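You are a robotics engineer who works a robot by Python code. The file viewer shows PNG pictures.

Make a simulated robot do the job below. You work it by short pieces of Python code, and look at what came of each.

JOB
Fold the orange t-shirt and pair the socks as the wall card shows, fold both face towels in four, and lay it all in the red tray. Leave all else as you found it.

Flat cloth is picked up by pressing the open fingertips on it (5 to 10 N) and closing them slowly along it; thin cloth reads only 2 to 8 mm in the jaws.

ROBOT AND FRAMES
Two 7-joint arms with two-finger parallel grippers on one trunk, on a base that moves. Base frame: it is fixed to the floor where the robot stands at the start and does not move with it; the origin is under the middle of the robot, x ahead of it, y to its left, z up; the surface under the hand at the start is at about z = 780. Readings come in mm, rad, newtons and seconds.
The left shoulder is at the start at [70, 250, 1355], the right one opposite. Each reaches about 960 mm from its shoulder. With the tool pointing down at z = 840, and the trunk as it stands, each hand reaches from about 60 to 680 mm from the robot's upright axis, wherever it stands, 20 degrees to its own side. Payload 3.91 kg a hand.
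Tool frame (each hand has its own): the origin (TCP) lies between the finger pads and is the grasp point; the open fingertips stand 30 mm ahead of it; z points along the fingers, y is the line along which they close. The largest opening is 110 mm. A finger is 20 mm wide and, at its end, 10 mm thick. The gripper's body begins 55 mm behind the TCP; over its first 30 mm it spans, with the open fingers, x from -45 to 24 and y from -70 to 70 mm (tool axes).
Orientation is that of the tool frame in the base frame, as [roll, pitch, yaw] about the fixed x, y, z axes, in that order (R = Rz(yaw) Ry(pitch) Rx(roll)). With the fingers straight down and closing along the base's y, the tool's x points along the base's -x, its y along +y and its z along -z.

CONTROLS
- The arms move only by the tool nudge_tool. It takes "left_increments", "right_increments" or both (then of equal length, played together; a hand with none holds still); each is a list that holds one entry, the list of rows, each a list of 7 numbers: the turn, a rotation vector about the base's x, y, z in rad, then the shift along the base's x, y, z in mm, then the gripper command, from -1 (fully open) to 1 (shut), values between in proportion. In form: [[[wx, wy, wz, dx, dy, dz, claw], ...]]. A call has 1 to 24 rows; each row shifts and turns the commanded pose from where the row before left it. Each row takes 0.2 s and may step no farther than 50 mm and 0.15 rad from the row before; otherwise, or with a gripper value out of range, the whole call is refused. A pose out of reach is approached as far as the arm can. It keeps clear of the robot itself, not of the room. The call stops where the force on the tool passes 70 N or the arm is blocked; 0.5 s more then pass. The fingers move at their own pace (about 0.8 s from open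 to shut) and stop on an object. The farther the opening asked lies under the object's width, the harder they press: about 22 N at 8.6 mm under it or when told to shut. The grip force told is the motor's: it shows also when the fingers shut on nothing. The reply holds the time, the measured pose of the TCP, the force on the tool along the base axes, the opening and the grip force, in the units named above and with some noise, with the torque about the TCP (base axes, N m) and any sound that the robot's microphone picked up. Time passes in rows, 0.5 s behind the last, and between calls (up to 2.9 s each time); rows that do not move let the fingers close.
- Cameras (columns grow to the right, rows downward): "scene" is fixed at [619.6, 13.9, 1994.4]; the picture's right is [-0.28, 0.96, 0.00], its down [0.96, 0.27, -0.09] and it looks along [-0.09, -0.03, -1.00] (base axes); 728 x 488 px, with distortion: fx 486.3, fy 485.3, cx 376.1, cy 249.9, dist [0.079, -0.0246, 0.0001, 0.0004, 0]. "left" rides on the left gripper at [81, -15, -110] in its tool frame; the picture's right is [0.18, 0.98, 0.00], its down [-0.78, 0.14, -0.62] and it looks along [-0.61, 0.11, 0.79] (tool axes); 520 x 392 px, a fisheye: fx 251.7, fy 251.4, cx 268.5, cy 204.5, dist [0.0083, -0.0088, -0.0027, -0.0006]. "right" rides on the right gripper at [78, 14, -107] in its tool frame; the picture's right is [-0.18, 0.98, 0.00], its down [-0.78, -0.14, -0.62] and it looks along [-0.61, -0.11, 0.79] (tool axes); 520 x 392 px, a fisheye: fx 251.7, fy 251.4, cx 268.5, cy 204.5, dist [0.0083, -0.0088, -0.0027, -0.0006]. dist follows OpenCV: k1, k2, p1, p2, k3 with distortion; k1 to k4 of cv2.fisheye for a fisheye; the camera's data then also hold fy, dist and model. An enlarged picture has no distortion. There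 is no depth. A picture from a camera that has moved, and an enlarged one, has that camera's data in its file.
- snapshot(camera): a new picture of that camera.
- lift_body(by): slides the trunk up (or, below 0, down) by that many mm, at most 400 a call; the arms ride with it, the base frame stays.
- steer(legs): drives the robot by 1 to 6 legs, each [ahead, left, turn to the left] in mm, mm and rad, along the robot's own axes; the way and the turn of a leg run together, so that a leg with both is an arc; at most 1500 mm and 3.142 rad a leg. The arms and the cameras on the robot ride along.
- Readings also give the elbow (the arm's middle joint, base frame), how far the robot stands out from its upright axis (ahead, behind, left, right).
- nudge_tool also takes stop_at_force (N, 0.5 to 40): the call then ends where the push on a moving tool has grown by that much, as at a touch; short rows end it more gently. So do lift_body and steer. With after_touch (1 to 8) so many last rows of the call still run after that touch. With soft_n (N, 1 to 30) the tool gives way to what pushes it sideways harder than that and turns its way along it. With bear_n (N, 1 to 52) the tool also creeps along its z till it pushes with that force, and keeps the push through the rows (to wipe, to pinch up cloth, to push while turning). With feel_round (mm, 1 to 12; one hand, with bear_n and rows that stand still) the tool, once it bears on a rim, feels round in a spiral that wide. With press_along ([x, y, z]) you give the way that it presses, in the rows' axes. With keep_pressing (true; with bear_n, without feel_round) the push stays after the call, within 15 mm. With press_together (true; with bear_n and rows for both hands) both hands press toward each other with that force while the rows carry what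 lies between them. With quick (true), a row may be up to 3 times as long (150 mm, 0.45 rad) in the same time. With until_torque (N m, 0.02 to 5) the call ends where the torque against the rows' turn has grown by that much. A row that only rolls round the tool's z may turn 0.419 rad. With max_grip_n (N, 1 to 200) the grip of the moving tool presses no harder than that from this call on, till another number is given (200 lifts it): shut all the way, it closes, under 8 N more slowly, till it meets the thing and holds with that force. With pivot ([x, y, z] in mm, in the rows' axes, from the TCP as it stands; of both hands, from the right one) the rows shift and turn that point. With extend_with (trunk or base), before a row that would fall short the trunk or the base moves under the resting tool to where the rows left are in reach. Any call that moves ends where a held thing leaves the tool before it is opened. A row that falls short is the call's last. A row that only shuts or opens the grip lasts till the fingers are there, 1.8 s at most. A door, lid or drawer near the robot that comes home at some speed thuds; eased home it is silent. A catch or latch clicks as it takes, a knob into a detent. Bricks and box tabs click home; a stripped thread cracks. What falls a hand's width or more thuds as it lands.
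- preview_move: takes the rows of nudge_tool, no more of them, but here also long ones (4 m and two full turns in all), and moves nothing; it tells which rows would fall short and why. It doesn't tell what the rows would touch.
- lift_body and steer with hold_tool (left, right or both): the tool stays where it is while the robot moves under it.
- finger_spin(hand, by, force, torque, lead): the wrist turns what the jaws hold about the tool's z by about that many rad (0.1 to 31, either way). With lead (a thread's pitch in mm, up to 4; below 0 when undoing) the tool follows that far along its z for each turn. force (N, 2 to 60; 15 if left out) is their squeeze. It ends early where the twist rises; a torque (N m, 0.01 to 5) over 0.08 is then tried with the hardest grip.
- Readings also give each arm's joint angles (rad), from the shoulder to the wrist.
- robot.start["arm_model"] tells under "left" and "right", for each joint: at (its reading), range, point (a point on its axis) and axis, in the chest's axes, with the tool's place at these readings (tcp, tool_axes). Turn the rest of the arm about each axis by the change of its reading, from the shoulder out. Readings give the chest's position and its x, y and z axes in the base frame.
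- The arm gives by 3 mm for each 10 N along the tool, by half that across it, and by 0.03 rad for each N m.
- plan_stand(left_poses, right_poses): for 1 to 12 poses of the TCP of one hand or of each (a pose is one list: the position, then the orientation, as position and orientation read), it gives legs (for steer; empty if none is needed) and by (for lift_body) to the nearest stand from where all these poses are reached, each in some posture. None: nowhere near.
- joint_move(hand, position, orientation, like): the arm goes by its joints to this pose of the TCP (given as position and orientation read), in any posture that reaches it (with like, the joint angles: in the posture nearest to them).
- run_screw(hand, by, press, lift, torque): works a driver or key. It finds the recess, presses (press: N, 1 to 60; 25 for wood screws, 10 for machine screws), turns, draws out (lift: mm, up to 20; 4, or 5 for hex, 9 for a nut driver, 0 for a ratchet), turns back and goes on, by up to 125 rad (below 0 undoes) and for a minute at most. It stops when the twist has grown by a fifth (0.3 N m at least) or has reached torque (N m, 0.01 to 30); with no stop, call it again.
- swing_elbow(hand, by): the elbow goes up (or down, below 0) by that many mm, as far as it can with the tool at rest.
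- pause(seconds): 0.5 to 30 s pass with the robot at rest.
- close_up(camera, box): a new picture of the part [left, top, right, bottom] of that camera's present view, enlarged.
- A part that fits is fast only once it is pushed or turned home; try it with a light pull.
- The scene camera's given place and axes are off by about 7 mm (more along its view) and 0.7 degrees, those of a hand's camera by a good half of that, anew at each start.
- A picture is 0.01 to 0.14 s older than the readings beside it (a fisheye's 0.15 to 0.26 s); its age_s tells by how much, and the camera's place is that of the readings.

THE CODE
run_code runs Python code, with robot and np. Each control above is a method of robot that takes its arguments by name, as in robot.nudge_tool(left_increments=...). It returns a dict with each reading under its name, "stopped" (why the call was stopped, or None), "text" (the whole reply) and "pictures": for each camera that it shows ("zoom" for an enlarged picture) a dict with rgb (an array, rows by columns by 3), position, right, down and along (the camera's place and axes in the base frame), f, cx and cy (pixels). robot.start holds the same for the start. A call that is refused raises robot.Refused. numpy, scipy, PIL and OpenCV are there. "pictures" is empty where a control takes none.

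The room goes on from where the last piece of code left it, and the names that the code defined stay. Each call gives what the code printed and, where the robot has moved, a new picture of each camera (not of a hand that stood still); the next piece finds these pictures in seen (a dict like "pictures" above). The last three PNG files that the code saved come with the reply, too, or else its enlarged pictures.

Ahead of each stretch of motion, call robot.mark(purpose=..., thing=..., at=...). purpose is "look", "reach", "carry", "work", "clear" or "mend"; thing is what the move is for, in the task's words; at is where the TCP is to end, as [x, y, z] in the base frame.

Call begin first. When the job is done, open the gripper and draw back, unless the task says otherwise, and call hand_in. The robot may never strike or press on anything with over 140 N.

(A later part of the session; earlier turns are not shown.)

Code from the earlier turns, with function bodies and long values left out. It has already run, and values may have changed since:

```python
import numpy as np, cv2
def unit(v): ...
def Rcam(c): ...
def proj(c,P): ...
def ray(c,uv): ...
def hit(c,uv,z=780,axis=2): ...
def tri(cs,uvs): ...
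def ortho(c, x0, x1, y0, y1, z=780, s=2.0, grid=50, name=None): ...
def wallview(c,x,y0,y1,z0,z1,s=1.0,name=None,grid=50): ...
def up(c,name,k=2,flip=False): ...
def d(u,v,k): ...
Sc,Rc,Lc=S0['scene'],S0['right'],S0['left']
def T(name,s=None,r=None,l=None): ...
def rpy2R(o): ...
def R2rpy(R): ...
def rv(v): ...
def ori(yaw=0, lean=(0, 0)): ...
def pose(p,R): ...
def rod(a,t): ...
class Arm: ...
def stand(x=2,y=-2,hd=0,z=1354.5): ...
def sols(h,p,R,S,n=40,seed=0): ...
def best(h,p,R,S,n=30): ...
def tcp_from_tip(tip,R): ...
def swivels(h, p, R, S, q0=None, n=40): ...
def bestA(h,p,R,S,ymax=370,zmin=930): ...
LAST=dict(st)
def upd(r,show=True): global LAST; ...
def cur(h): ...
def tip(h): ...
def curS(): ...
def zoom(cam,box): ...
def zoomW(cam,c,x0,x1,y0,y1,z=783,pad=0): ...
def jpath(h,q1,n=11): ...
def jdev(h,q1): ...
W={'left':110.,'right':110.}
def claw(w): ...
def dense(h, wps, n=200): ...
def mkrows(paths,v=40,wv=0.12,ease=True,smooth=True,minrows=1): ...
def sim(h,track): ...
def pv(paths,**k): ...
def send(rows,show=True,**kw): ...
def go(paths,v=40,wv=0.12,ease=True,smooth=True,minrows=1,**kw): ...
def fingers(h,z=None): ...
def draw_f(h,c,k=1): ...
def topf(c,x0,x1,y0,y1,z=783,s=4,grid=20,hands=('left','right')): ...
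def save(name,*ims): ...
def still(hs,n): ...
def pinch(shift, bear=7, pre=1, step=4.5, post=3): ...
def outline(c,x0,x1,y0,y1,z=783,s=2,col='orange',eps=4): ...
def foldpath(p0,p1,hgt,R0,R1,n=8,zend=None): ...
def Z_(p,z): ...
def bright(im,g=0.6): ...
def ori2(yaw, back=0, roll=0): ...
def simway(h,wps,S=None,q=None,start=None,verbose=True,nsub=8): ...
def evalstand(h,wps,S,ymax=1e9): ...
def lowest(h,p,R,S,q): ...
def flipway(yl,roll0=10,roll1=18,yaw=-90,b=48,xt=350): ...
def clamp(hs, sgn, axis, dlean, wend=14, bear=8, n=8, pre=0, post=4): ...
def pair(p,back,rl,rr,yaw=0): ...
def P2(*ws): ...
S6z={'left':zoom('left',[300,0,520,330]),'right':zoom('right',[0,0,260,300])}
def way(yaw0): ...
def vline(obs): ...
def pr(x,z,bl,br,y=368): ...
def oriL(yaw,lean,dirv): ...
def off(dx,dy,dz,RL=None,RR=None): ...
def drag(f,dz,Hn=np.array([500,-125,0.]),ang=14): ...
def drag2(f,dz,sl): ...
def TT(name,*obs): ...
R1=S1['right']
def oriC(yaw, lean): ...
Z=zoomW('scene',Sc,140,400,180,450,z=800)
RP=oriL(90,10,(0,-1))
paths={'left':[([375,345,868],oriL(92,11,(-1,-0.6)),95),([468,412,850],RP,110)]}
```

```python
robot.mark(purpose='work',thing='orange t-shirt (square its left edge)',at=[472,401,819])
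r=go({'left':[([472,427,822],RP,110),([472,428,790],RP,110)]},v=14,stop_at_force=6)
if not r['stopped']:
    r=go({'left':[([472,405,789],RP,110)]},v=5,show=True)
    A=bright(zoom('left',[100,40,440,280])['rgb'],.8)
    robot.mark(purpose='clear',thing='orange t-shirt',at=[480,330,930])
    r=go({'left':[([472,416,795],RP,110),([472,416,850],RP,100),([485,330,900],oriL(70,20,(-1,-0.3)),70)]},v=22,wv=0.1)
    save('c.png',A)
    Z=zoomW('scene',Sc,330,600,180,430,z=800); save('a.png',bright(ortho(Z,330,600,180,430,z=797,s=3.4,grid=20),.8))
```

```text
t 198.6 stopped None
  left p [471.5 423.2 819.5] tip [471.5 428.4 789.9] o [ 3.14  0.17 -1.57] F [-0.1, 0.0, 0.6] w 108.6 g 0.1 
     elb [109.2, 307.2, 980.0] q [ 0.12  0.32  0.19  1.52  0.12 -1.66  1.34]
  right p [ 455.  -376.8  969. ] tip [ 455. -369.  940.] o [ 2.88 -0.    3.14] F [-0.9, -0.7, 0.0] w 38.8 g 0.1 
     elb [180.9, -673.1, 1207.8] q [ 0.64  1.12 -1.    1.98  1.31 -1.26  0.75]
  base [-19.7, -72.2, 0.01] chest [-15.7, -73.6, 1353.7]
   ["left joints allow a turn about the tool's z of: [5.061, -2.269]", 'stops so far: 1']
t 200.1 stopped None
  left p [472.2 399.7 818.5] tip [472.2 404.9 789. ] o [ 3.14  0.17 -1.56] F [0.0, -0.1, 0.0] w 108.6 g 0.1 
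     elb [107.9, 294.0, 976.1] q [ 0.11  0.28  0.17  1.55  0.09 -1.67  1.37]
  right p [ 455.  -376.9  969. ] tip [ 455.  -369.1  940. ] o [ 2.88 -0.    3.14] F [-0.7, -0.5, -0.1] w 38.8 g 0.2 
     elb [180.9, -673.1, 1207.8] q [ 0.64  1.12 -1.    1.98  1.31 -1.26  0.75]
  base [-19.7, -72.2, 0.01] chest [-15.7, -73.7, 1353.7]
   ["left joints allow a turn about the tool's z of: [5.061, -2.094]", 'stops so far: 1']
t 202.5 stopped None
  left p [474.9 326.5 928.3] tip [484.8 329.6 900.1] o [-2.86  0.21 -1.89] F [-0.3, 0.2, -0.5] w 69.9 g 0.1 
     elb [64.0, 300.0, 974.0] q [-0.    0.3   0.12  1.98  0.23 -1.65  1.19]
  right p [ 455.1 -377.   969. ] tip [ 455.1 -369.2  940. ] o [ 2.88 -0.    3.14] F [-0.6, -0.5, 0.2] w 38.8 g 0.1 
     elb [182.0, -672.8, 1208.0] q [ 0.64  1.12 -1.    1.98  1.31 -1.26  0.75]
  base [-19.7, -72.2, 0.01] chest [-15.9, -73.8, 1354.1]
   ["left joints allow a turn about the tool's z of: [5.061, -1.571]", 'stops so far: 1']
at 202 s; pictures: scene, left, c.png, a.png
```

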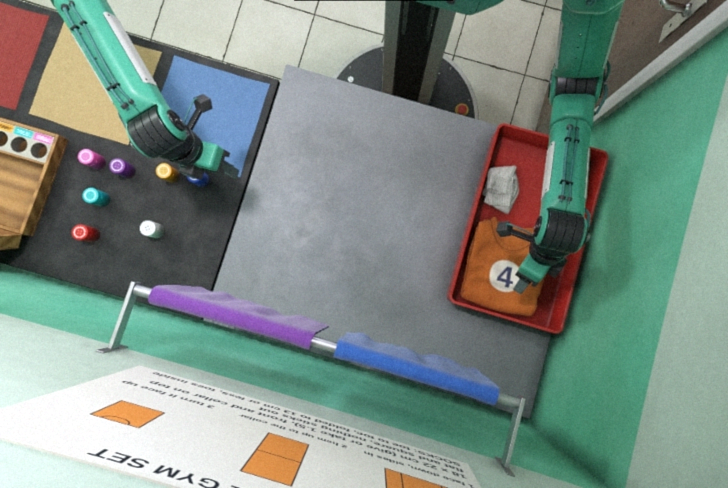

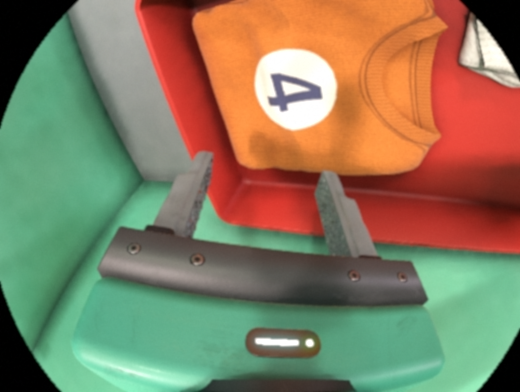

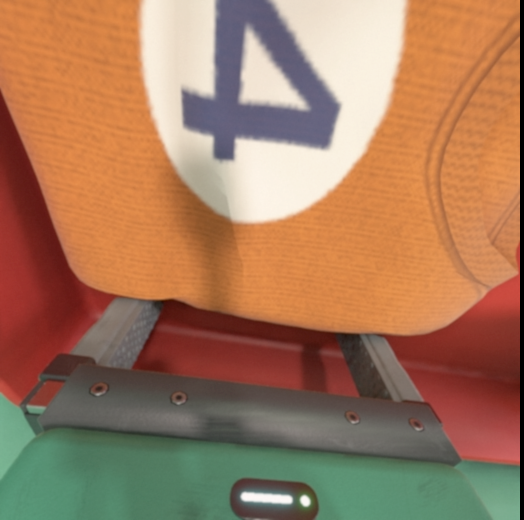

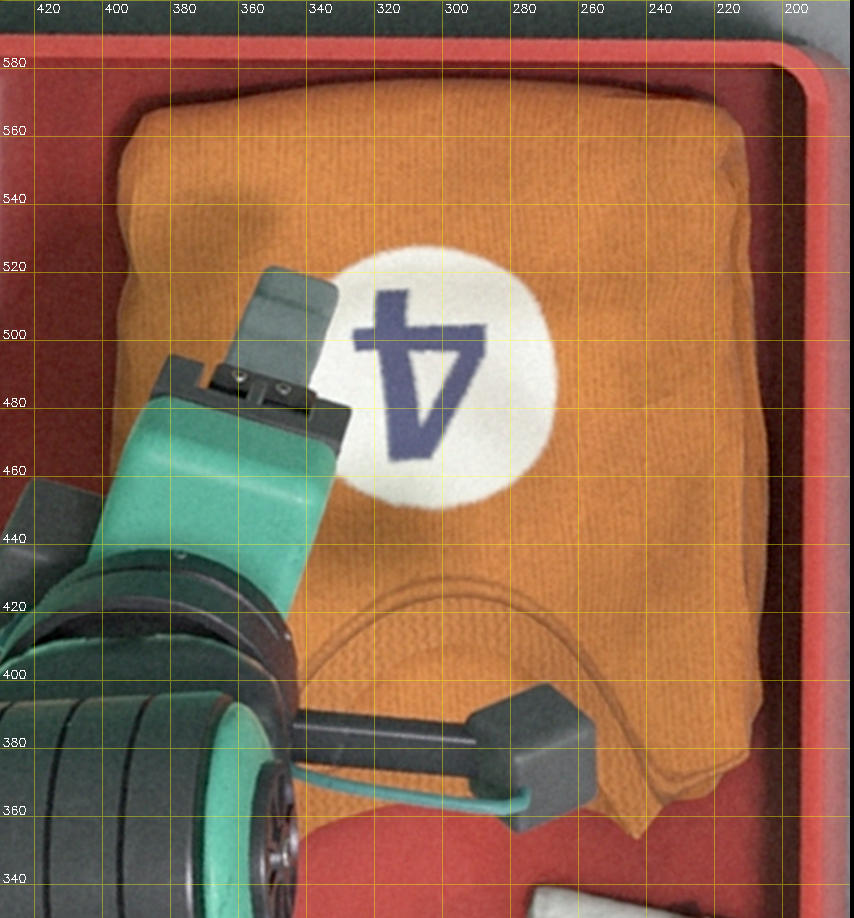

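```python
def tw(y,yaw,dx=0):
    return [([560+dx,y,960],ori2(yaw,80)),([670+dx,y,1030],ori2(yaw,132)),([708+dx,y,1066],ori2(yaw,132)),([580+dx,y,1070],ori2(yaw,120)),([440+dx,y,1060],ori2(yaw,90)),([390+dx,y,970],ori2(yaw,45)),([480+dx,y,890],ori2(yaw,15)),([570+dx,y,800],ori2(yaw,-15))]
print('left cam in'); _=simway('left',[([500,150,930],ori2(80,45))]+tw(-72,90))
print('left cam out'); _=simway('left',[([500,150,930],ori2(0,45))]+tw(-72,-90))
print('right cam out'); _=simway('right',[([500,-330,950],ori2(50,40))]+tw(-292,90,8))
print('right cam in'); _=simway('right',[([500,-330,950],ori2(-50,40))]+tw(-292,-90,8))
```

```text
left cam in
  left tip [500. 150. 930.] elb [ -3. 165. 957.] ymax 285 wr [ 344.  150. 1086.] m 0.36(j4) err 0 q [-0.17 -0.03 -0.08  2.15 -0.07 -1.19  1.44]
  left tip [560. -72. 960.] elb [-15.  21. 991.] ymax 144 wr [343. -72. 998.] m 0.00(j2) err 0 q [-0.23 -0.38 -0.34  1.74 -1.19 -0.33  2.34]
  left tip [ 670.  -72. 1030.] elb [181.  66. 994.] ymax 322 wr [507. -72. 883.] m 0.00(j2) err 237 q [ 0.3  -0.27 -0.29  0.94  0.16  1.05  1.13]
  left tip [ 708.  -72. 1066.] elb [ 211.   62. 1008.] ymax 65 wr [545. -72. 919.] m 0.12(j2) err 0 q [ 0.39 -0.29 -0.27  0.92  0.18  0.99  1.13]
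  left tip [ 580.  -72. 1070.] elb [ 39.  46. 976.] ymax 62 wr [389. -72. 960.] m 0.08(j2) err 0 q [-0.08 -0.32 -0.33  1.55  0.16  0.59  1.  ]
  left tip [ 440.  -72. 1060.] elb [-141.   10. 1043.] ymax 37 wr [ 220.  -72. 1060.] m 0.00(j2) err 0 q [-0.59 -0.4  -0.52  2.08  1.41  0.21 -0.44]
  left tip [390. -72. 970.] elb [-114.    9. 1029.] ymax 25 wr [ 234.  -72. 1126.] m 0.00(j2) err 0 q [-0.51 -0.4  -0.61  2.19  2.36  1.11 -1.36]
  left tip [480. -72. 890.] elb [ 81.  16. 990.] ymax 16 wr [ 423.  -72. 1103.] m 0.00(j2) err 0 q [ 0.04 -0.4  -0.34  1.78  2.69  1.67 -1.35]
  left tip [570. -72. 800.] elb [ 273.   25. 1062.] ymax 25 wr [ 627.  -70. 1012.] m 0.00(j2) err 4 q [ 0.6  -0.4   0.01  0.85  2.86  1.74 -1.33]
left cam out
  left tip [500. 150. 930.] elb [ 52. 360. 998.] ymax 360 wr [ 344.  150. 1086.] m 0.36(j4) err 0 q [-0.03  0.49 -0.46  2.15 -0.02 -1.22  0.66]
  left tip [560. -72. 960.] elb [ 207.  273. 1000.] ymax 347 wr [343. -72. 998.] m 0.39(j4) err 0 q [ 0.41  0.28 -1.24  1.74 -0.89 -1.23 -0.11]
  left tip [ 670.  -72. 1030.] elb [ 299.  189. 1044.] ymax 270 wr [506. -72. 883.] m 0.47(j2) err 0 q [ 0.67  0.07 -1.37  0.94 -1.74 -1.44  0.73]
  left tip [ 708.  -72. 1066.] elb [ 320.  186. 1063.] ymax 189 wr [544. -72. 919.] m 0.46(j2) err 0 q [ 0.74  0.06 -1.34  0.92 -1.71 -1.37  0.73]
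  left tip [ 580.  -72. 1070.] elb [ 247.  265. 1019.] ymax 265 wr [389. -72. 960.] m 0.50(j2) err 0 q [ 0.53  0.26 -1.33  1.55 -1.58 -1.31  0.29]
  left tip [ 440.  -72. 1060.] elb [149. 283. 982.] ymax 286 wr [ 220.  -72. 1060.] m 0.43(j4) err 0 q [ 0.26  0.31 -1.31  2.09 -1.18 -1.4  -0.27]
  left tip [390. -72. 970.] elb [111. 238. 964.] ymax 280 wr [ 234.  -72. 1126.] m 0.31(j6) err 0 q [ 0.14  0.19 -1.1   2.19 -0.48 -1.69 -0.6 ]
  left tip [480. -72. 890.] elb [184. 183. 978.] ymax 232 wr [ 423.  -72. 1103.] m 0.23(j6) err 0 q [ 0.31  0.04 -0.77  1.78  0.07 -1.78 -0.8 ]
  left tip [570. -72. 800.] elb [ 306.  107. 1058.] ymax 175 wr [ 627.  -72. 1013.] m 0.21(j6) err 0 q [ 0.67 -0.16 -0.58  0.85  0.37 -1.73 -1.04]
right cam out
  right tip [ 500. -330.  950.] elb [ 193. -655. 1182.] ymax -655 wr [ 359. -330. 1119.] m 0.32(j4) err 0 q [ 0.64  1.04 -1.25  2.2   0.23 -1.19  0.45]
  right tip [ 568. -292.  960.] elb [ 218. -611. 1131.] ymax -611 wr [ 351. -292.  998.] m 0.32(j4) err 0 q [ 0.62  0.86 -1.47  1.95 -0.77 -1.18  0.28]
  right tip [ 678. -292. 1030.] elb [ 289. -504. 1087.] ymax -504 wr [ 514. -292.  883.] m 0.52(j6) err 0 q [ 0.71  0.53 -1.45  1.19 -1.62 -1.48  0.91]
  right tip [ 716. -292. 1066.] elb [ 308. -501. 1103.] ymax -501 wr [ 552. -292.  919.] m 0.53(j6) err 0 q [ 0.78  0.52 -1.43  1.17 -1.59 -1.41  0.91]
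  right tip [ 588. -292. 1070.] elb [ 233. -586. 1114.] ymax -515 wr [ 397. -292.  960.] m 0.61(j6) err 0 q [ 0.62  0.78 -1.44  1.75 -1.46 -1.4   0.58]
  right tip [ 448. -292. 1060.] elb [ 164. -646. 1147.] ymax -597 wr [ 228. -292. 1060.] m 0.19(j4) err 0 q [ 0.47  1.   -1.49  2.32 -1.05 -1.42  0.19]
  right tip [ 398. -292.  970.] elb [ 177. -654. 1168.] ymax -649 wr [ 242. -292. 1126.] m 0.06(j4) err 0 q [ 0.56  1.03 -1.43  2.45 -0.1  -1.42 -0.05]
  right tip [ 488. -292.  890.] elb [ 255. -612. 1166.] ymax -612 wr [ 431. -292. 1103.] m 0.10(j4) err 0 q [ 0.8   0.87 -1.34  1.98  0.73 -1.32 -0.41]
  right tip [ 578. -292.  800.] elb [ 347. -488. 1139.] ymax -488 wr [ 635. -292. 1013.] m 0.55(j6) err 0 q [ 0.92  0.48 -1.33  1.11  1.25 -1.46 -0.96]
right cam in
  right tip [ 500. -330.  950.] elb [ 154. -639. 1131.] ymax -639 wr [ 359. -330. 1119.] m 0.32(j4) err 0 q [ 0.36  0.96 -0.91  2.2   0.22 -1.23  2.01]
  right tip [ 568. -292.  960.] elb [  63. -525. 1009.] ymax -525 wr [ 351. -292.  998.] m 0.09(j7) err 0 q [-0.03  0.56 -0.59  1.95 -0.84 -0.73  2.91]
  right tip [ 678. -292. 1030.] elb [ 177. -191.  997.] ymax -172 wr [ 514. -292.  883.] m 0.00(j7) err 0 q [ 0.29 -0.35  0.53  1.19 -0.73  1.04  1.92]
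  right tip [ 716. -292. 1066.] elb [ 206. -195. 1007.] ymax -192 wr [ 552. -292.  919.] m 0.05(j2) err 0 q [ 0.37 -0.34  0.52  1.17 -0.75  0.97  1.93]
  right tip [ 588. -292. 1070.] elb [  48. -172.  983.] ymax -172 wr [ 397. -292.  960.] m 0.00(j2) err 0 q [-0.06 -0.4   0.32  1.75 -0.89  0.63  2.19]
  right tip [ 448. -292. 1060.] elb [-118. -413. 1004.] ymax -177 wr [ 228. -292. 1060.] m 0.02(j2) err 0 q [-0.51  0.23 -0.22  2.32 -0.95 -0.4   2.58]
  right tip [ 398. -292.  970.] elb [ -36. -509. 1011.] ymax -446 wr [ 242. -292. 1126.] m 0.06(j4) err 0 q [-0.31  0.5  -0.38  2.45 -0.14 -1.31  2.23]
  right tip [ 488. -292.  890.] elb [ 124. -463.  986.] ymax -463 wr [ 431. -292. 1103.] m 0.10(j4) err 0 q [ 0.14  0.38 -0.38  1.98  0.3  -1.71  2.07]
  right tip [ 578. -292.  800.] elb [ 278. -391. 1031.] ymax -391 wr [ 635. -292. 1013.] m 0.18(j6) err 0 q [ 0.56  0.2  -0.43  1.11  0.46 -1.82  1.87]
at 202 s; pictures: none, as the robot has not moved
```

```python
paths={'left':[([500,170,925],ori2(45,30),55),([520,40,935],ori2(-25,50),44),([570,-55,965],ori2(-80,85),42),([668,-73,1026],ori2(-90,132),42)],
       'right':[([470,-355,942],ori2(22,8,10),40),([505,-325,950],ori2(52,40),42),([578,-298,965],ori2(84,85),42),([676,-290,1026],ori2(90,132),42)]}
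robot.mark(purpose='reach',thing='purple face towel (lower corners)',at=[646,-73,1006])
if pv(paths,wv=0.135):
    rows,tr=mkrows(paths,wv=0.135); n=len(rows['left'])
    r=send(rows)
    zl=zoom('left',[150,20,390,260]); zr=zoom('right',[150,20,390,260]); save('c.png',bright(zl['rgb'],.8),bright(zr['rgb'],.8))
    Z=zoomW('scene',Sc,330,600,180,430,z=800); save('a.png',bright(ortho(Z,330,600,180,430,z=797,s=3.4,grid=20),.8)); _=outline(Z,330,600,180,430,z=797)
```

```text
rows 29
  sim left elb end [ 304.  189. 1048.] ymax 327.0 zmin 966.0 margin 0.36 err 0.0 q [ 0.69  0.07 -1.41  0.93 -1.7  -1.47  0.73]
  sim right elb end [ 282. -500. 1079.] ymax -500.0 zmin 1079.0 margin 0.33 err 0.1 q [ 0.68  0.52 -1.41  1.18 -1.66 -1.47  0.91]
  preview: every row is in reach
t 209.9 stopped None
  left p [ 646.3  -72.9 1004.5] tip [ 668.7  -72.8 1024.5] o [0.84 0.   1.57] F [0.1, -0.4, -0.1] w 43.9 g 0.1 
     elb [302.2, 192.8, 1046.1] q [ 0.68  0.08 -1.41  0.96 -1.71 -1.47  0.72]
  right p [ 653.1 -290.4 1005.9] tip [ 675.6 -290.4 1025.7] o [-0.85  0.   -1.57] F [-1.8, 1.8, -1.8] w 41.8 g 0.1 
     elb [282.0, -505.8, 1082.0] q [ 0.68  0.53 -1.42  1.22 -1.64 -1.47  0.89]
  base [-19.7, -72.2, 0.01] chest [-14.3, -74.1, 1354.0]
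   ["left joints allow a turn about the tool's z of: [3.665, -2.269]", "right joints allow a turn about the tool's z of: [2.094, -3.84]", 'stops so far: 1']
(566,388) (551,396) (519,392) (506,396) (460,398) (396,398) (370,388) (358,360) (348,349) (356,337) (364,310) (364,271) (359,252) (355,255) (358,250) (352,242) (354,238) (357,238) (355,235) (362,234) (359,225) (364,226) (366,214) (367,218) (368,214) (372,216) (378,206) (384,206) (384,201) (384,204) (391,204) (390,206) (394,204) (402,208) (468,204) (563,212) (570,222) (577,284) (576,333)
  rect [463. 301.] [228. 196.] 1.7 fill 0.89
at 210 s; pictures: scene, right, left, c.png, a.png
```

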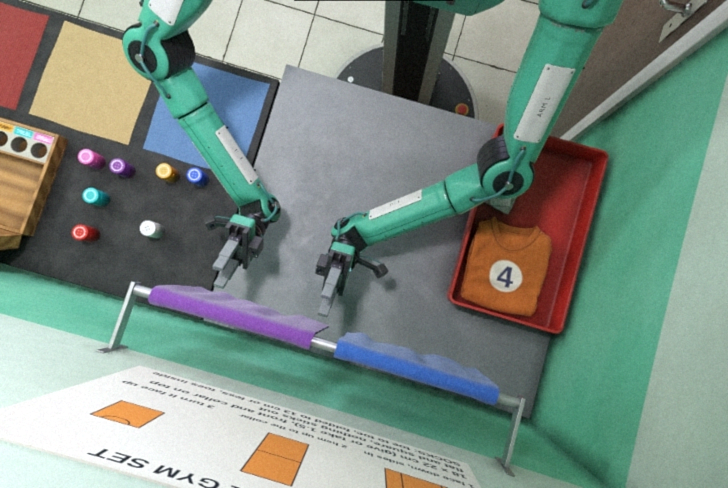

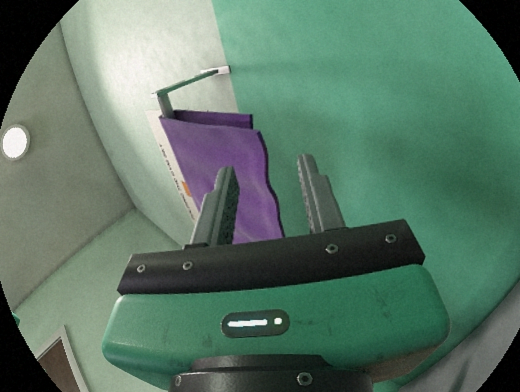

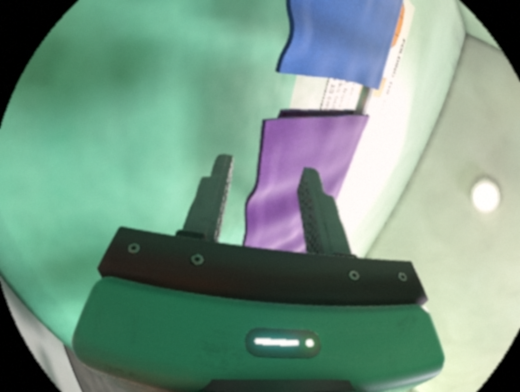

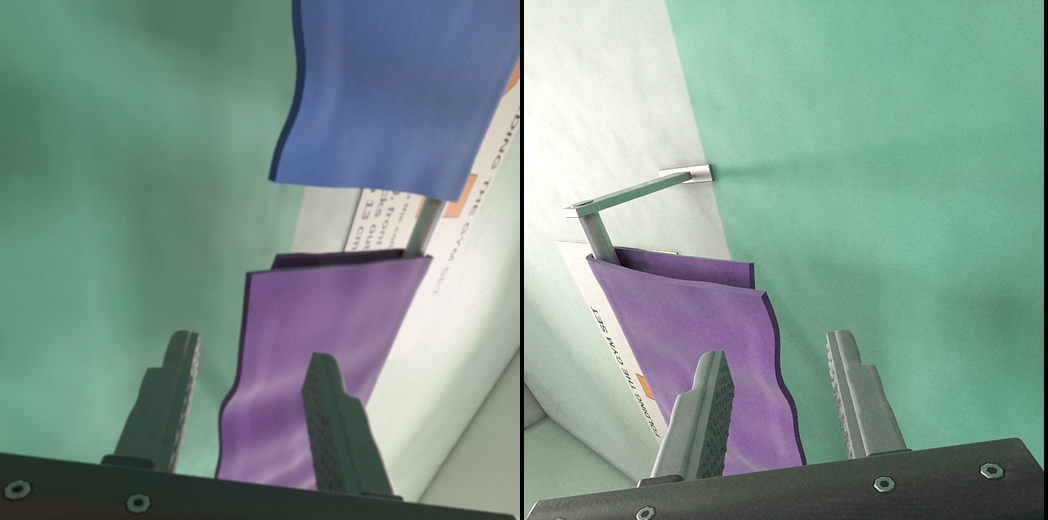

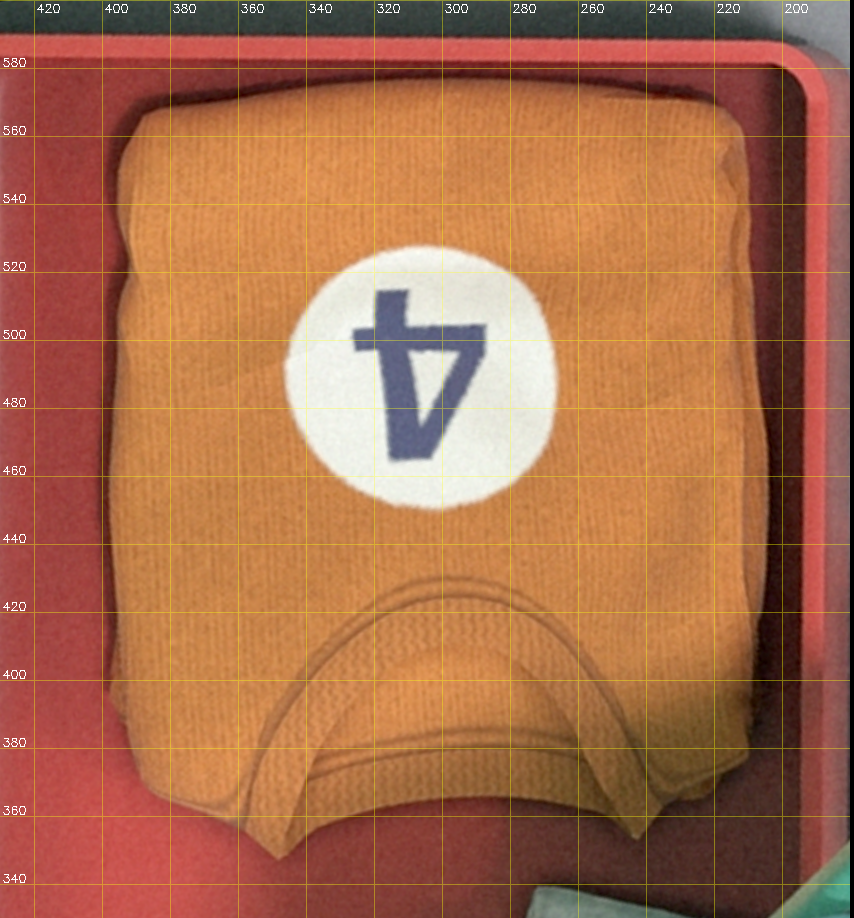

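```python
S12=dict(seen); S12z={'left':zl,'right':zr}
TT('L purple',(zl,(247,272)),(S6z['left'],(303,252)))
TT('L blue r',(zl,(271,181)),(S6z['left'],(312,237)))
TT('R purple',(zr,(766-524,292)),(S6z['right'],(99,64)))
TT('R purple',(zr,(766-524,292)),(S6z['right'],(99,64)),(R1,d(785,453,2.5)))
print('back L',hit(zl,(276,255),-50,1),'back R',hit(zr,(752-524,264),-300,1))
print(hit(zl,[(247,272),(243,330),(235,388),(219,415)],1048))
print(hit(zr,[(766-524,292),(778-524,325),(780-524,375),(796-524,410)],1048))
```

```text
L purple [ 702.4  -55.3 1044.1] [[-0.5, 9.6], [0.8, -1.3]]
L blue r [ 705.6  -15.7 1051.4] [[-0.1, 0.7], [0.0, -0.1]]
R purple [ 702.9 -299.2 1052. ] [[5.3, 9.7], [-8.0, -7.9]]
R purple [ 702.2 -301.8 1051.1] [[4.6, 5.1], [-10.5, -13.4], [2.1, -0.2]]
back L [[ 715.73813954  -50.         1074.39046423]] back R [[ 738.62636498 -300.         1099.7310434 ]]
[[ 707.19015725  -53.11290102 1048.        ]
 [ 703.17954347  -80.78459201 1048.        ]
 [ 701.46370686 -115.17025714 1048.        ]
 [ 710.6605688  -140.92430621 1048.        ]]
[[ 697.29271717 -306.64483235 1048.        ]
 [ 700.36592609 -289.3885439  1048.        ]
 [ 694.91766994 -264.84964995 1048.        ]
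 [ 700.84712966 -238.45568038 1048.        ]]
at 210 s; pictures: none, as the robot has not moved
```

```python
robot.mark(purpose='reach',thing='purple face towel (lower corners)',at=[690,-72,1048])
r=go({'left':[([712,-72,1068],None,34)],'right':[([710,-286,1072],None,34)]},v=16,show=False)
A=np.hstack([zoom('left',[180,80,360,260])['rgb'],zoom('right',[180,80,360,260])['rgb']])
def shut(hs,n=4,post=2): 
    return send({h:[[0,0,0,0,0,0,claw(W[h]*(1-min(1,(i+1)/n)))] for i in range(n+post)] for h in hs})
r=shut(['left','right'])
save('a.png',bright(A,.8)); save('c.png',bright(zoom('left',[180,80,360,260])['rgb'],.8),bright(zoom('right',[180,80,360,260])['rgb'],.8))
```

```text
t 218.1 stopped None
  left p [ 690.   -71.8 1048.8] tip [ 712.3  -71.7 1068.8] o [0.84 0.   1.57] F [0.1, 0.2, -0.4] w 3.2 g 16.4 
     elb [326.1, 191.1, 1066.8] q [ 0.76  0.07 -1.37  0.95 -1.68 -1.39  0.71]
  right p [ 687.6 -285.6 1051.9] tip [ 710.  -285.5 1071.9] o [-0.84 -0.   -1.57] F [-2.1, 2.1, -1.9] w 3.1 g 16.6 
     elb [300.0, -507.9, 1098.0] q [ 0.75  0.54 -1.39  1.24 -1.61 -1.39  0.86]
  base [-19.7, -72.2, 0.01] chest [-13.9, -74.2, 1354.0]
   ['left_mean force: [0.11, 0.1, -0.05]', 'right_mean force: [-1.96, 1.96, -1.94]', "left joints allow a turn about the tool's z of: [3.665, -2.269]", "right joints allow a turn about the tool's z of: [2.094, -3.84]", 'stops so far: 1']
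at 219 s; pictures: scene, right, left, a.png, c.png
```

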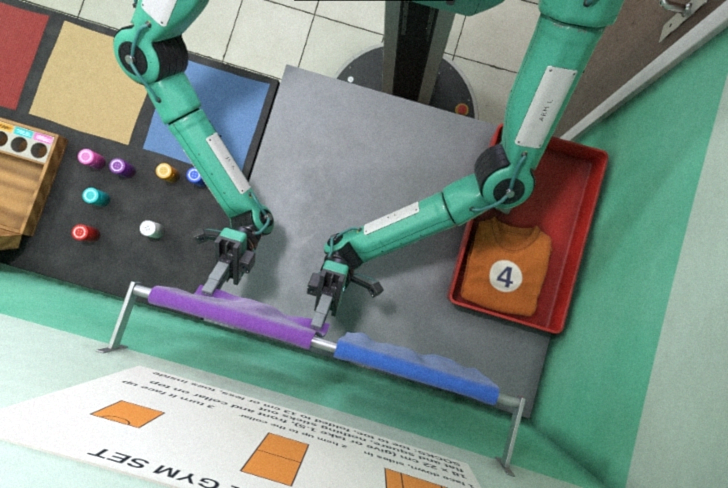

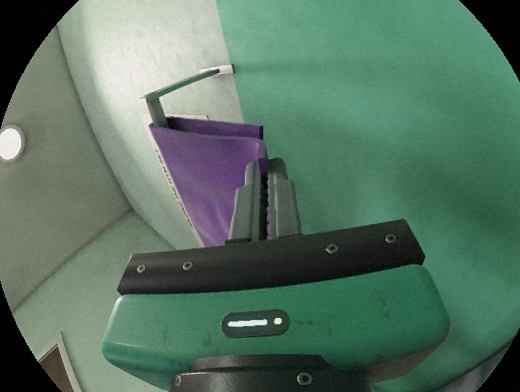

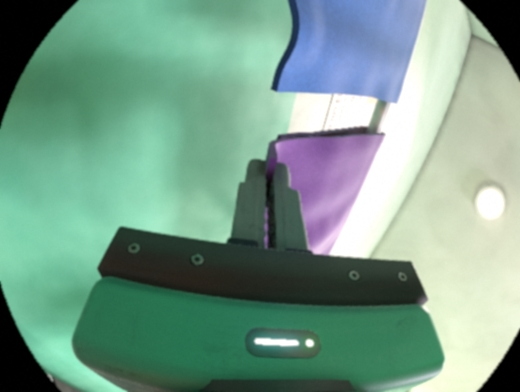

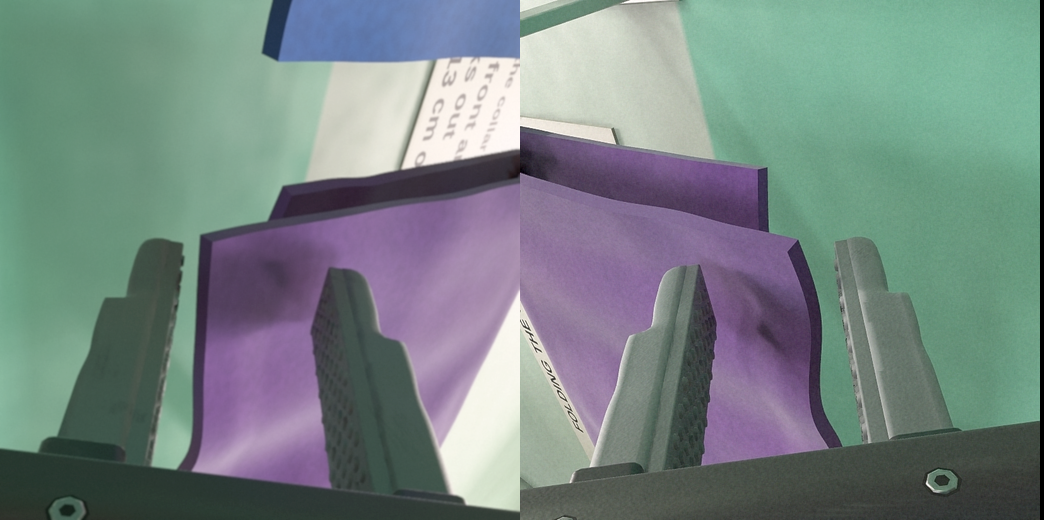

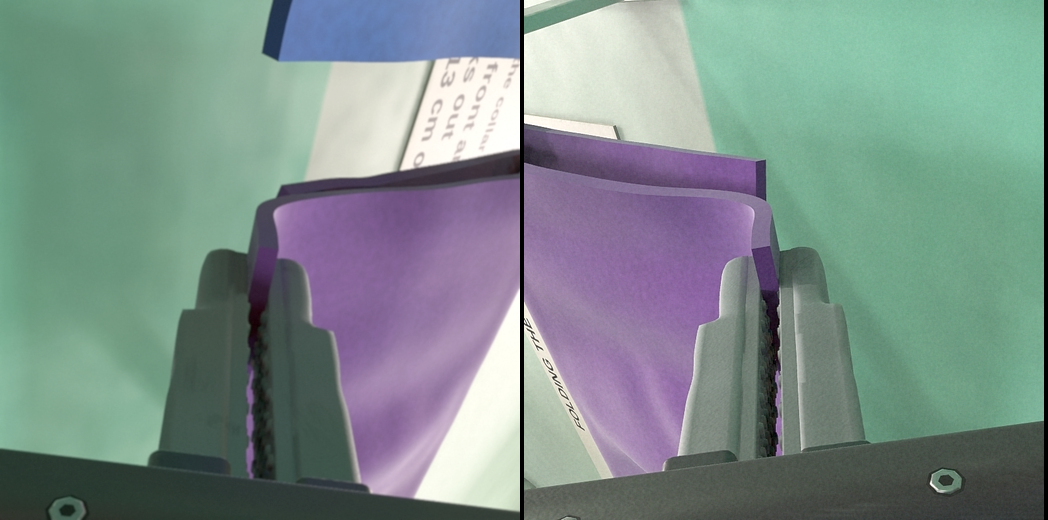

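```python
YL,YR,DXR=-70.5,-286.5,4.
def tp(x,z,back,dy=0): return (([x,YL+dy,z],ori2(-90,back),0),([x+DXR,YR+dy,z+2],ori2(90,back),0))
paths=P2(tp(660,1066,130),tp(560,1075,120),tp(470,1088,105),tp(430,1092,98))
robot.mark(purpose='carry',thing='purple face towel (off the rail)',at=[400,-70,1088])
if pv(paths,v=22):
    r=go(paths,v=22)
```

```text
rows 15
  sim left elb end [169. 291. 990.] ymax 293.0 zmin 990.0 margin 0.41 err 0.2 q [ 0.31  0.33 -1.39  2.1  -1.3  -1.44 -0.23]
  sim right elb end [ 154. -644. 1138.] ymax -506.0 zmin 1095.0 margin 0.16 err 0.2 q [ 0.41  0.99 -1.46  2.35 -1.22 -1.45  0.17]
  preview: every row is in reach
t 222.0 stopped None
  left p [ 400.1  -70.8 1088.2] tip [ 429.8  -70.8 1092.4] o [ 1.43 -0.    1.57] F [-0.1, -0.1, -0.3] w 3.1 g 16.7 
     elb [176.7, 293.0, 993.9] q [ 0.34  0.34 -1.42  2.11 -1.3  -1.47 -0.23]
  right p [ 404.4 -286.6 1090.4] tip [ 434.1 -286.7 1094.6] o [-1.43  0.   -1.57] F [-2.1, 1.1, -1.9] w 3.1 g 17.2 
     elb [154.2, -643.2, 1137.1] q [ 0.4   0.98 -1.46  2.35 -1.23 -1.46  0.17]
  base [-19.7, -72.2, 0.01] chest [-16.6, -74.5, 1354.5]
   ["left joints allow a turn about the tool's z of: [2.967, -3.316]", "right joints allow a turn about the tool's z of: [2.793, -3.316]", 'stops so far: 1']
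at 222 s; pictures: scene, right, left
```

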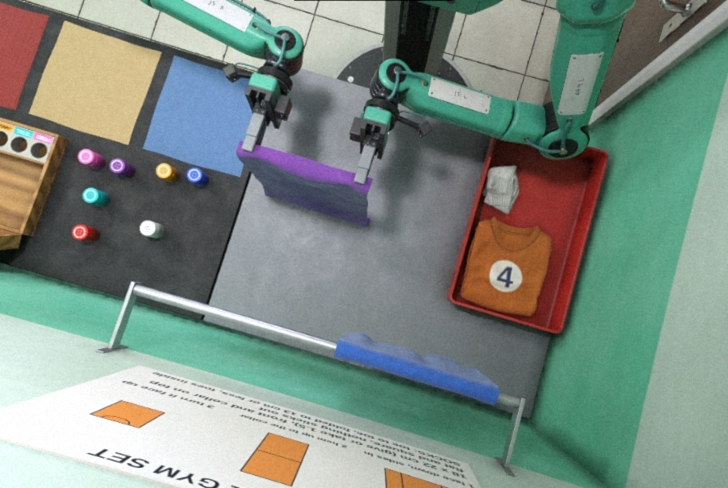

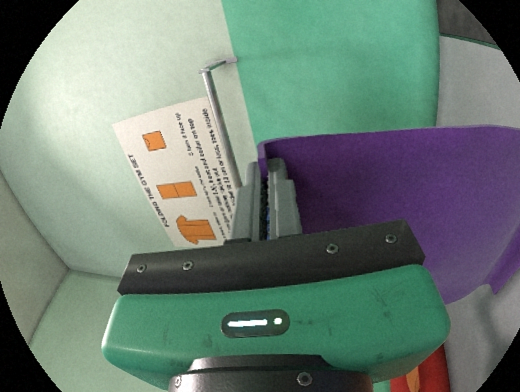

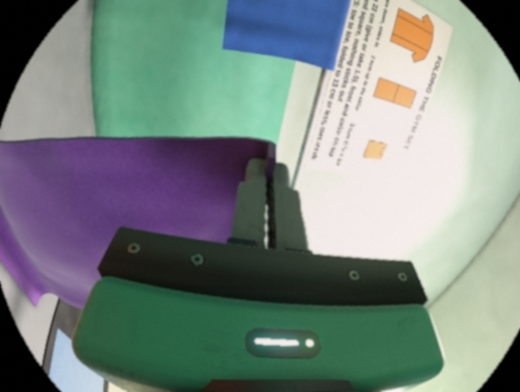

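```python
Z=zoomW('scene',Sc,300,560,-400,20); save('a.png',bright(ortho(Z,300,560,-400,20,z=783,s=2.2,grid=20),.8))
zl=zoom('left',[0,130,160,340]); zr=zoom('right',[370,110,520,330]); save('c.png',bright(zl['rgb'],.8),bright(zr['rgb'],.8))
sl_=robot.snapshot(camera='left')['pictures']['left']; sr_=robot.snapshot(camera='right')['pictures']['right']
save('b.png',bright(ortho(sl_,300,560,-400,20,z=783,s=1.3,grid=20),.8),bright(ortho(sr_,300,560,-400,20,z=783,s=1.3,grid=20),.8))
```

```text
at 225 s; pictures: a.png, c.png, b.png
```

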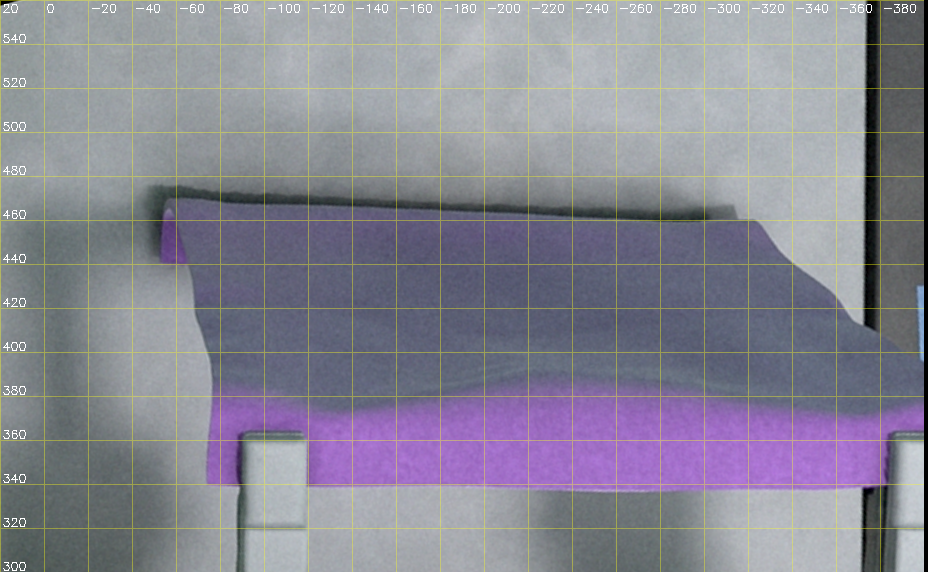

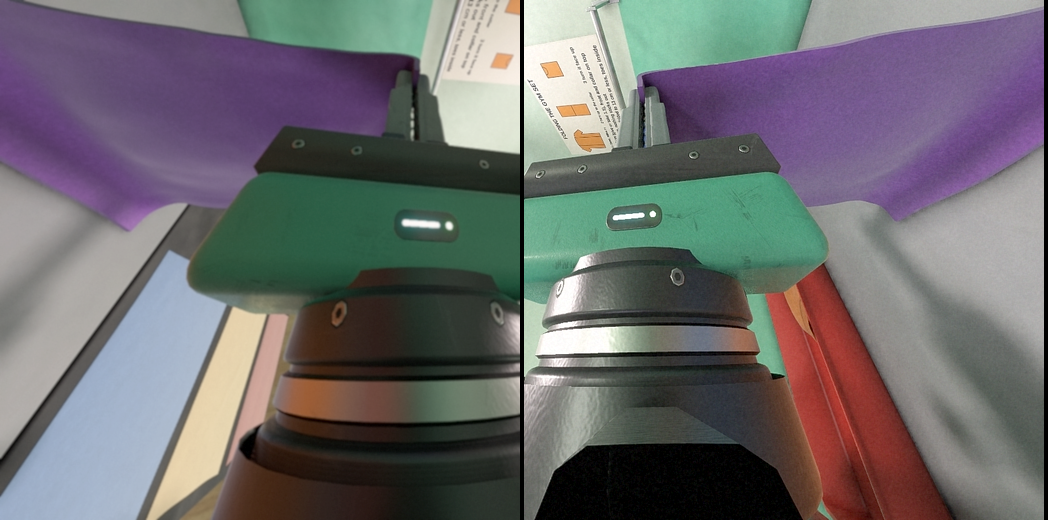

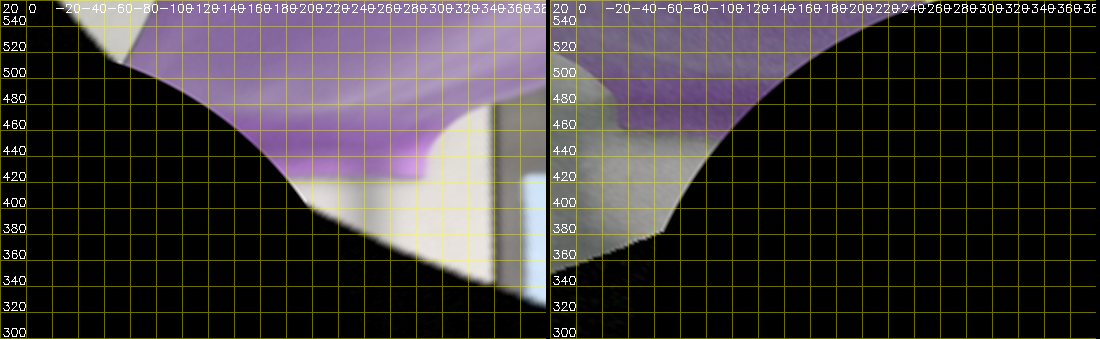

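```python
robot.mark(purpose='work',thing='purple face towel (fold in half)',at=[500,-70,860])
paths=P2(tp(490,1045,85),tp(570,980,70),tp(640,925,55))
p2=P2(tp(585,900,50),tp(525,845,48))
if pv({h:paths[h]+p2[h] for h in paths},v=24,wv=0.09):
    r=go(paths,v=24,wv=0.09,show=False)
    Z=zoomW('scene',Sc,400,700,-360,0); A=bright(ortho(Z,400,700,-360,0,z=783,s=1.6,grid=20),.8)
    r=go(p2,v=20,wv=0.09)
    Z=zoomW('scene',Sc,400,700,-360,0); save('a.png',A,bright(ortho(Z,400,700,-360,0,z=783,s=1.6,grid=20),.8))
```

```text
rows 18
  sim left elb end [199. 262. 995.] ymax 292.0 zmin 995.0 margin 0.41 err 0.1 q [ 0.38  0.26 -1.16  1.69 -0.33 -1.28 -0.33]
  sim right elb end [ 219. -602. 1122.] ymax -588.0 zmin 1122.0 margin 0.17 err 0.1 q [ 0.6   0.83 -1.43  1.91 -0.15 -1.07 -0.02]
  preview: every row is in reach
t 229.9 stopped None
  left p [502.4 -70.1 864.3] tip [524.7 -70.1 844.2] o [ 2.31 -0.    1.57] F [-0.2, -0.2, -0.3] w 3.1 g 16.4 
     elb [195.1, 263.0, 992.1] q [ 0.37  0.26 -1.15  1.71 -0.34 -1.29 -0.34]
  right p [ 507.  -286.8  867.2] tip [ 529.3 -286.8  847.1] o [-2.3  -0.   -1.57] F [-1.3, 0.2, -0.9] w 3.1 g 17.8 
     elb [220.1, -603.0, 1121.9] q [ 0.6   0.83 -1.43  1.92 -0.15 -1.09 -0.02]
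  base [-19.7, -72.2, 0.01] chest [-15.6, -74.6, 1354.1]
   ["left joints allow a turn about the tool's z of: [3.84, -2.094]", "right joints allow a turn about the tool's z of: [4.538, -3.84]", 'stops so far: 1']
at 230 s; pictures: scene, right, left, a.png
```

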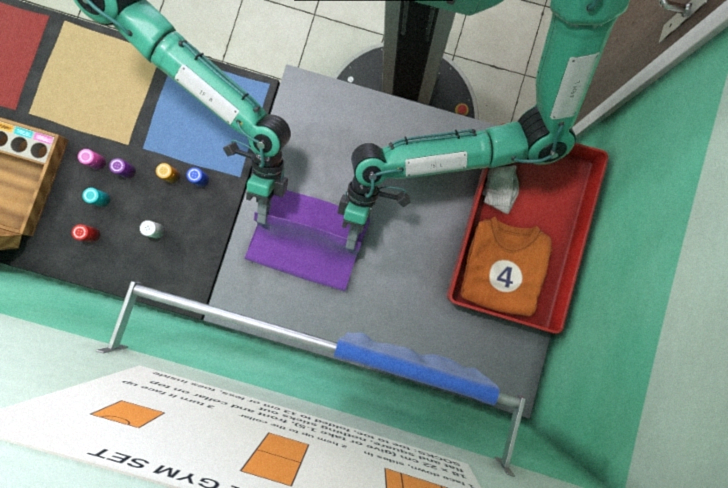

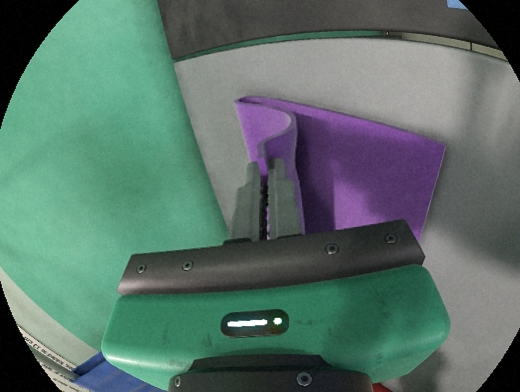

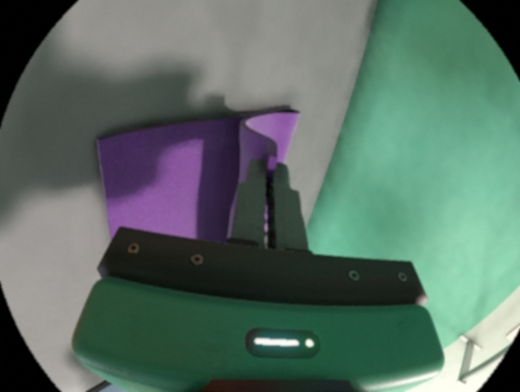

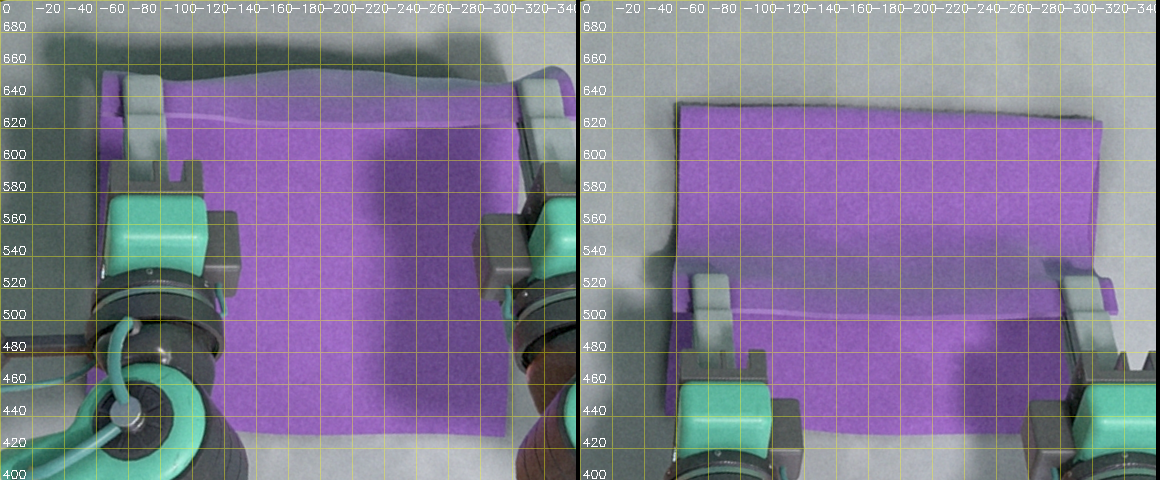

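```python
import inspect
print(tip('left'),tip('right'))
s=robot.snapshot(camera='scene')['pictures']['scene']
l=robot.snapshot(camera='left')['pictures']['left']
r=robot.snapshot(camera='right')['pictures']['right']
from PIL import Image
Image.fromarray(s['rgb']).save('s.png');Image.fromarray(l['rgb']).save('l.png');Image.fromarray(r['rgb']).save('r.png')
```

```text
[524.65081606 -70.05522384 844.17789326] [ 529.29113279 -286.84026813  847.1225555 ]
at 230 s; pictures: s.png, l.png, r.png
```

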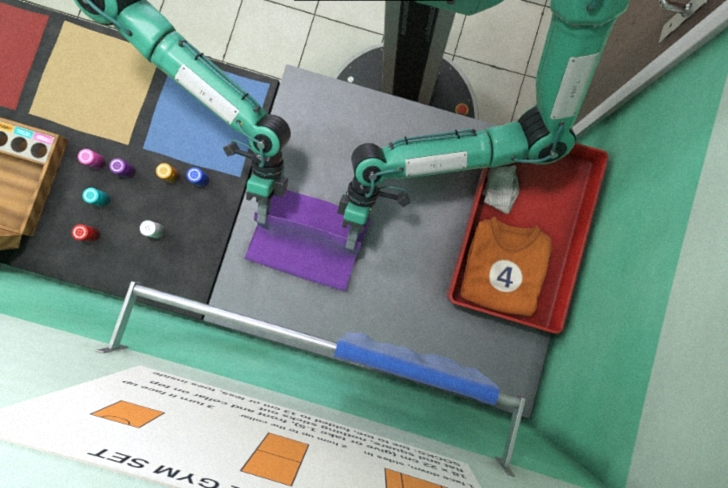

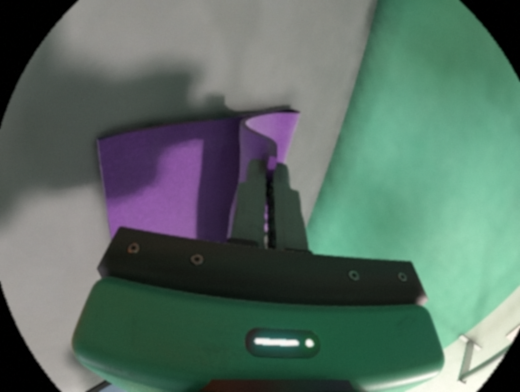

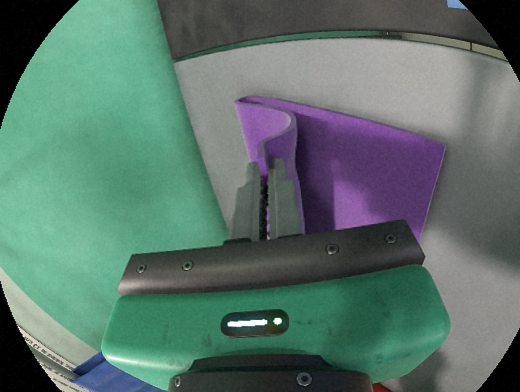

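```python
print('L corner',hit(l,(98,139),783),'fold',hit(l,(298,112),786))
print('R corner',hit(r,(446,146),784),'fold',hit(r,(236,100),787))
zl=zoom('left',[80,80,330,240]); zr=zoom('right',[210,70,470,240])
zs=zoomW('scene',Sc,400,680,-360,-20,783)
save('a.png',zl['rgb'],zr['rgb'])
ortho(zs,400,680,-360,-20,z=783,s=3,grid=20,name='b.png')
print(cur('left'),cur('right'),W)
```

```text
L corner [[438.64283696 -48.54985356 783.        ]] fold [[635.0650492  -60.51546757 786.        ]]
R corner [[ 440.86113128 -303.53647558  784.        ]] fold [[ 641.66163193 -307.91478323  787.        ]]
(array([502.4, -70.1, 864.3]), array([[-2.03672796e-04,  6.70738521e-01,  7.41693869e-01],
       [ 9.99997979e-01, -1.34677589e-03,  1.49253877e-03],
       [ 1.99999867e-03,  7.41692674e-01, -6.70736891e-01]])) (array([ 507. , -286.8,  867.2]), array([[ 0.00179631, -0.66924709,  0.74303776],
       [-0.99999039, -0.00417432, -0.00134227],
       [ 0.00399999, -0.74302821, -0.66924815]])) {'left': 0.0, 'right': 0.0}
at 230 s; pictures: a.png, b.png
```

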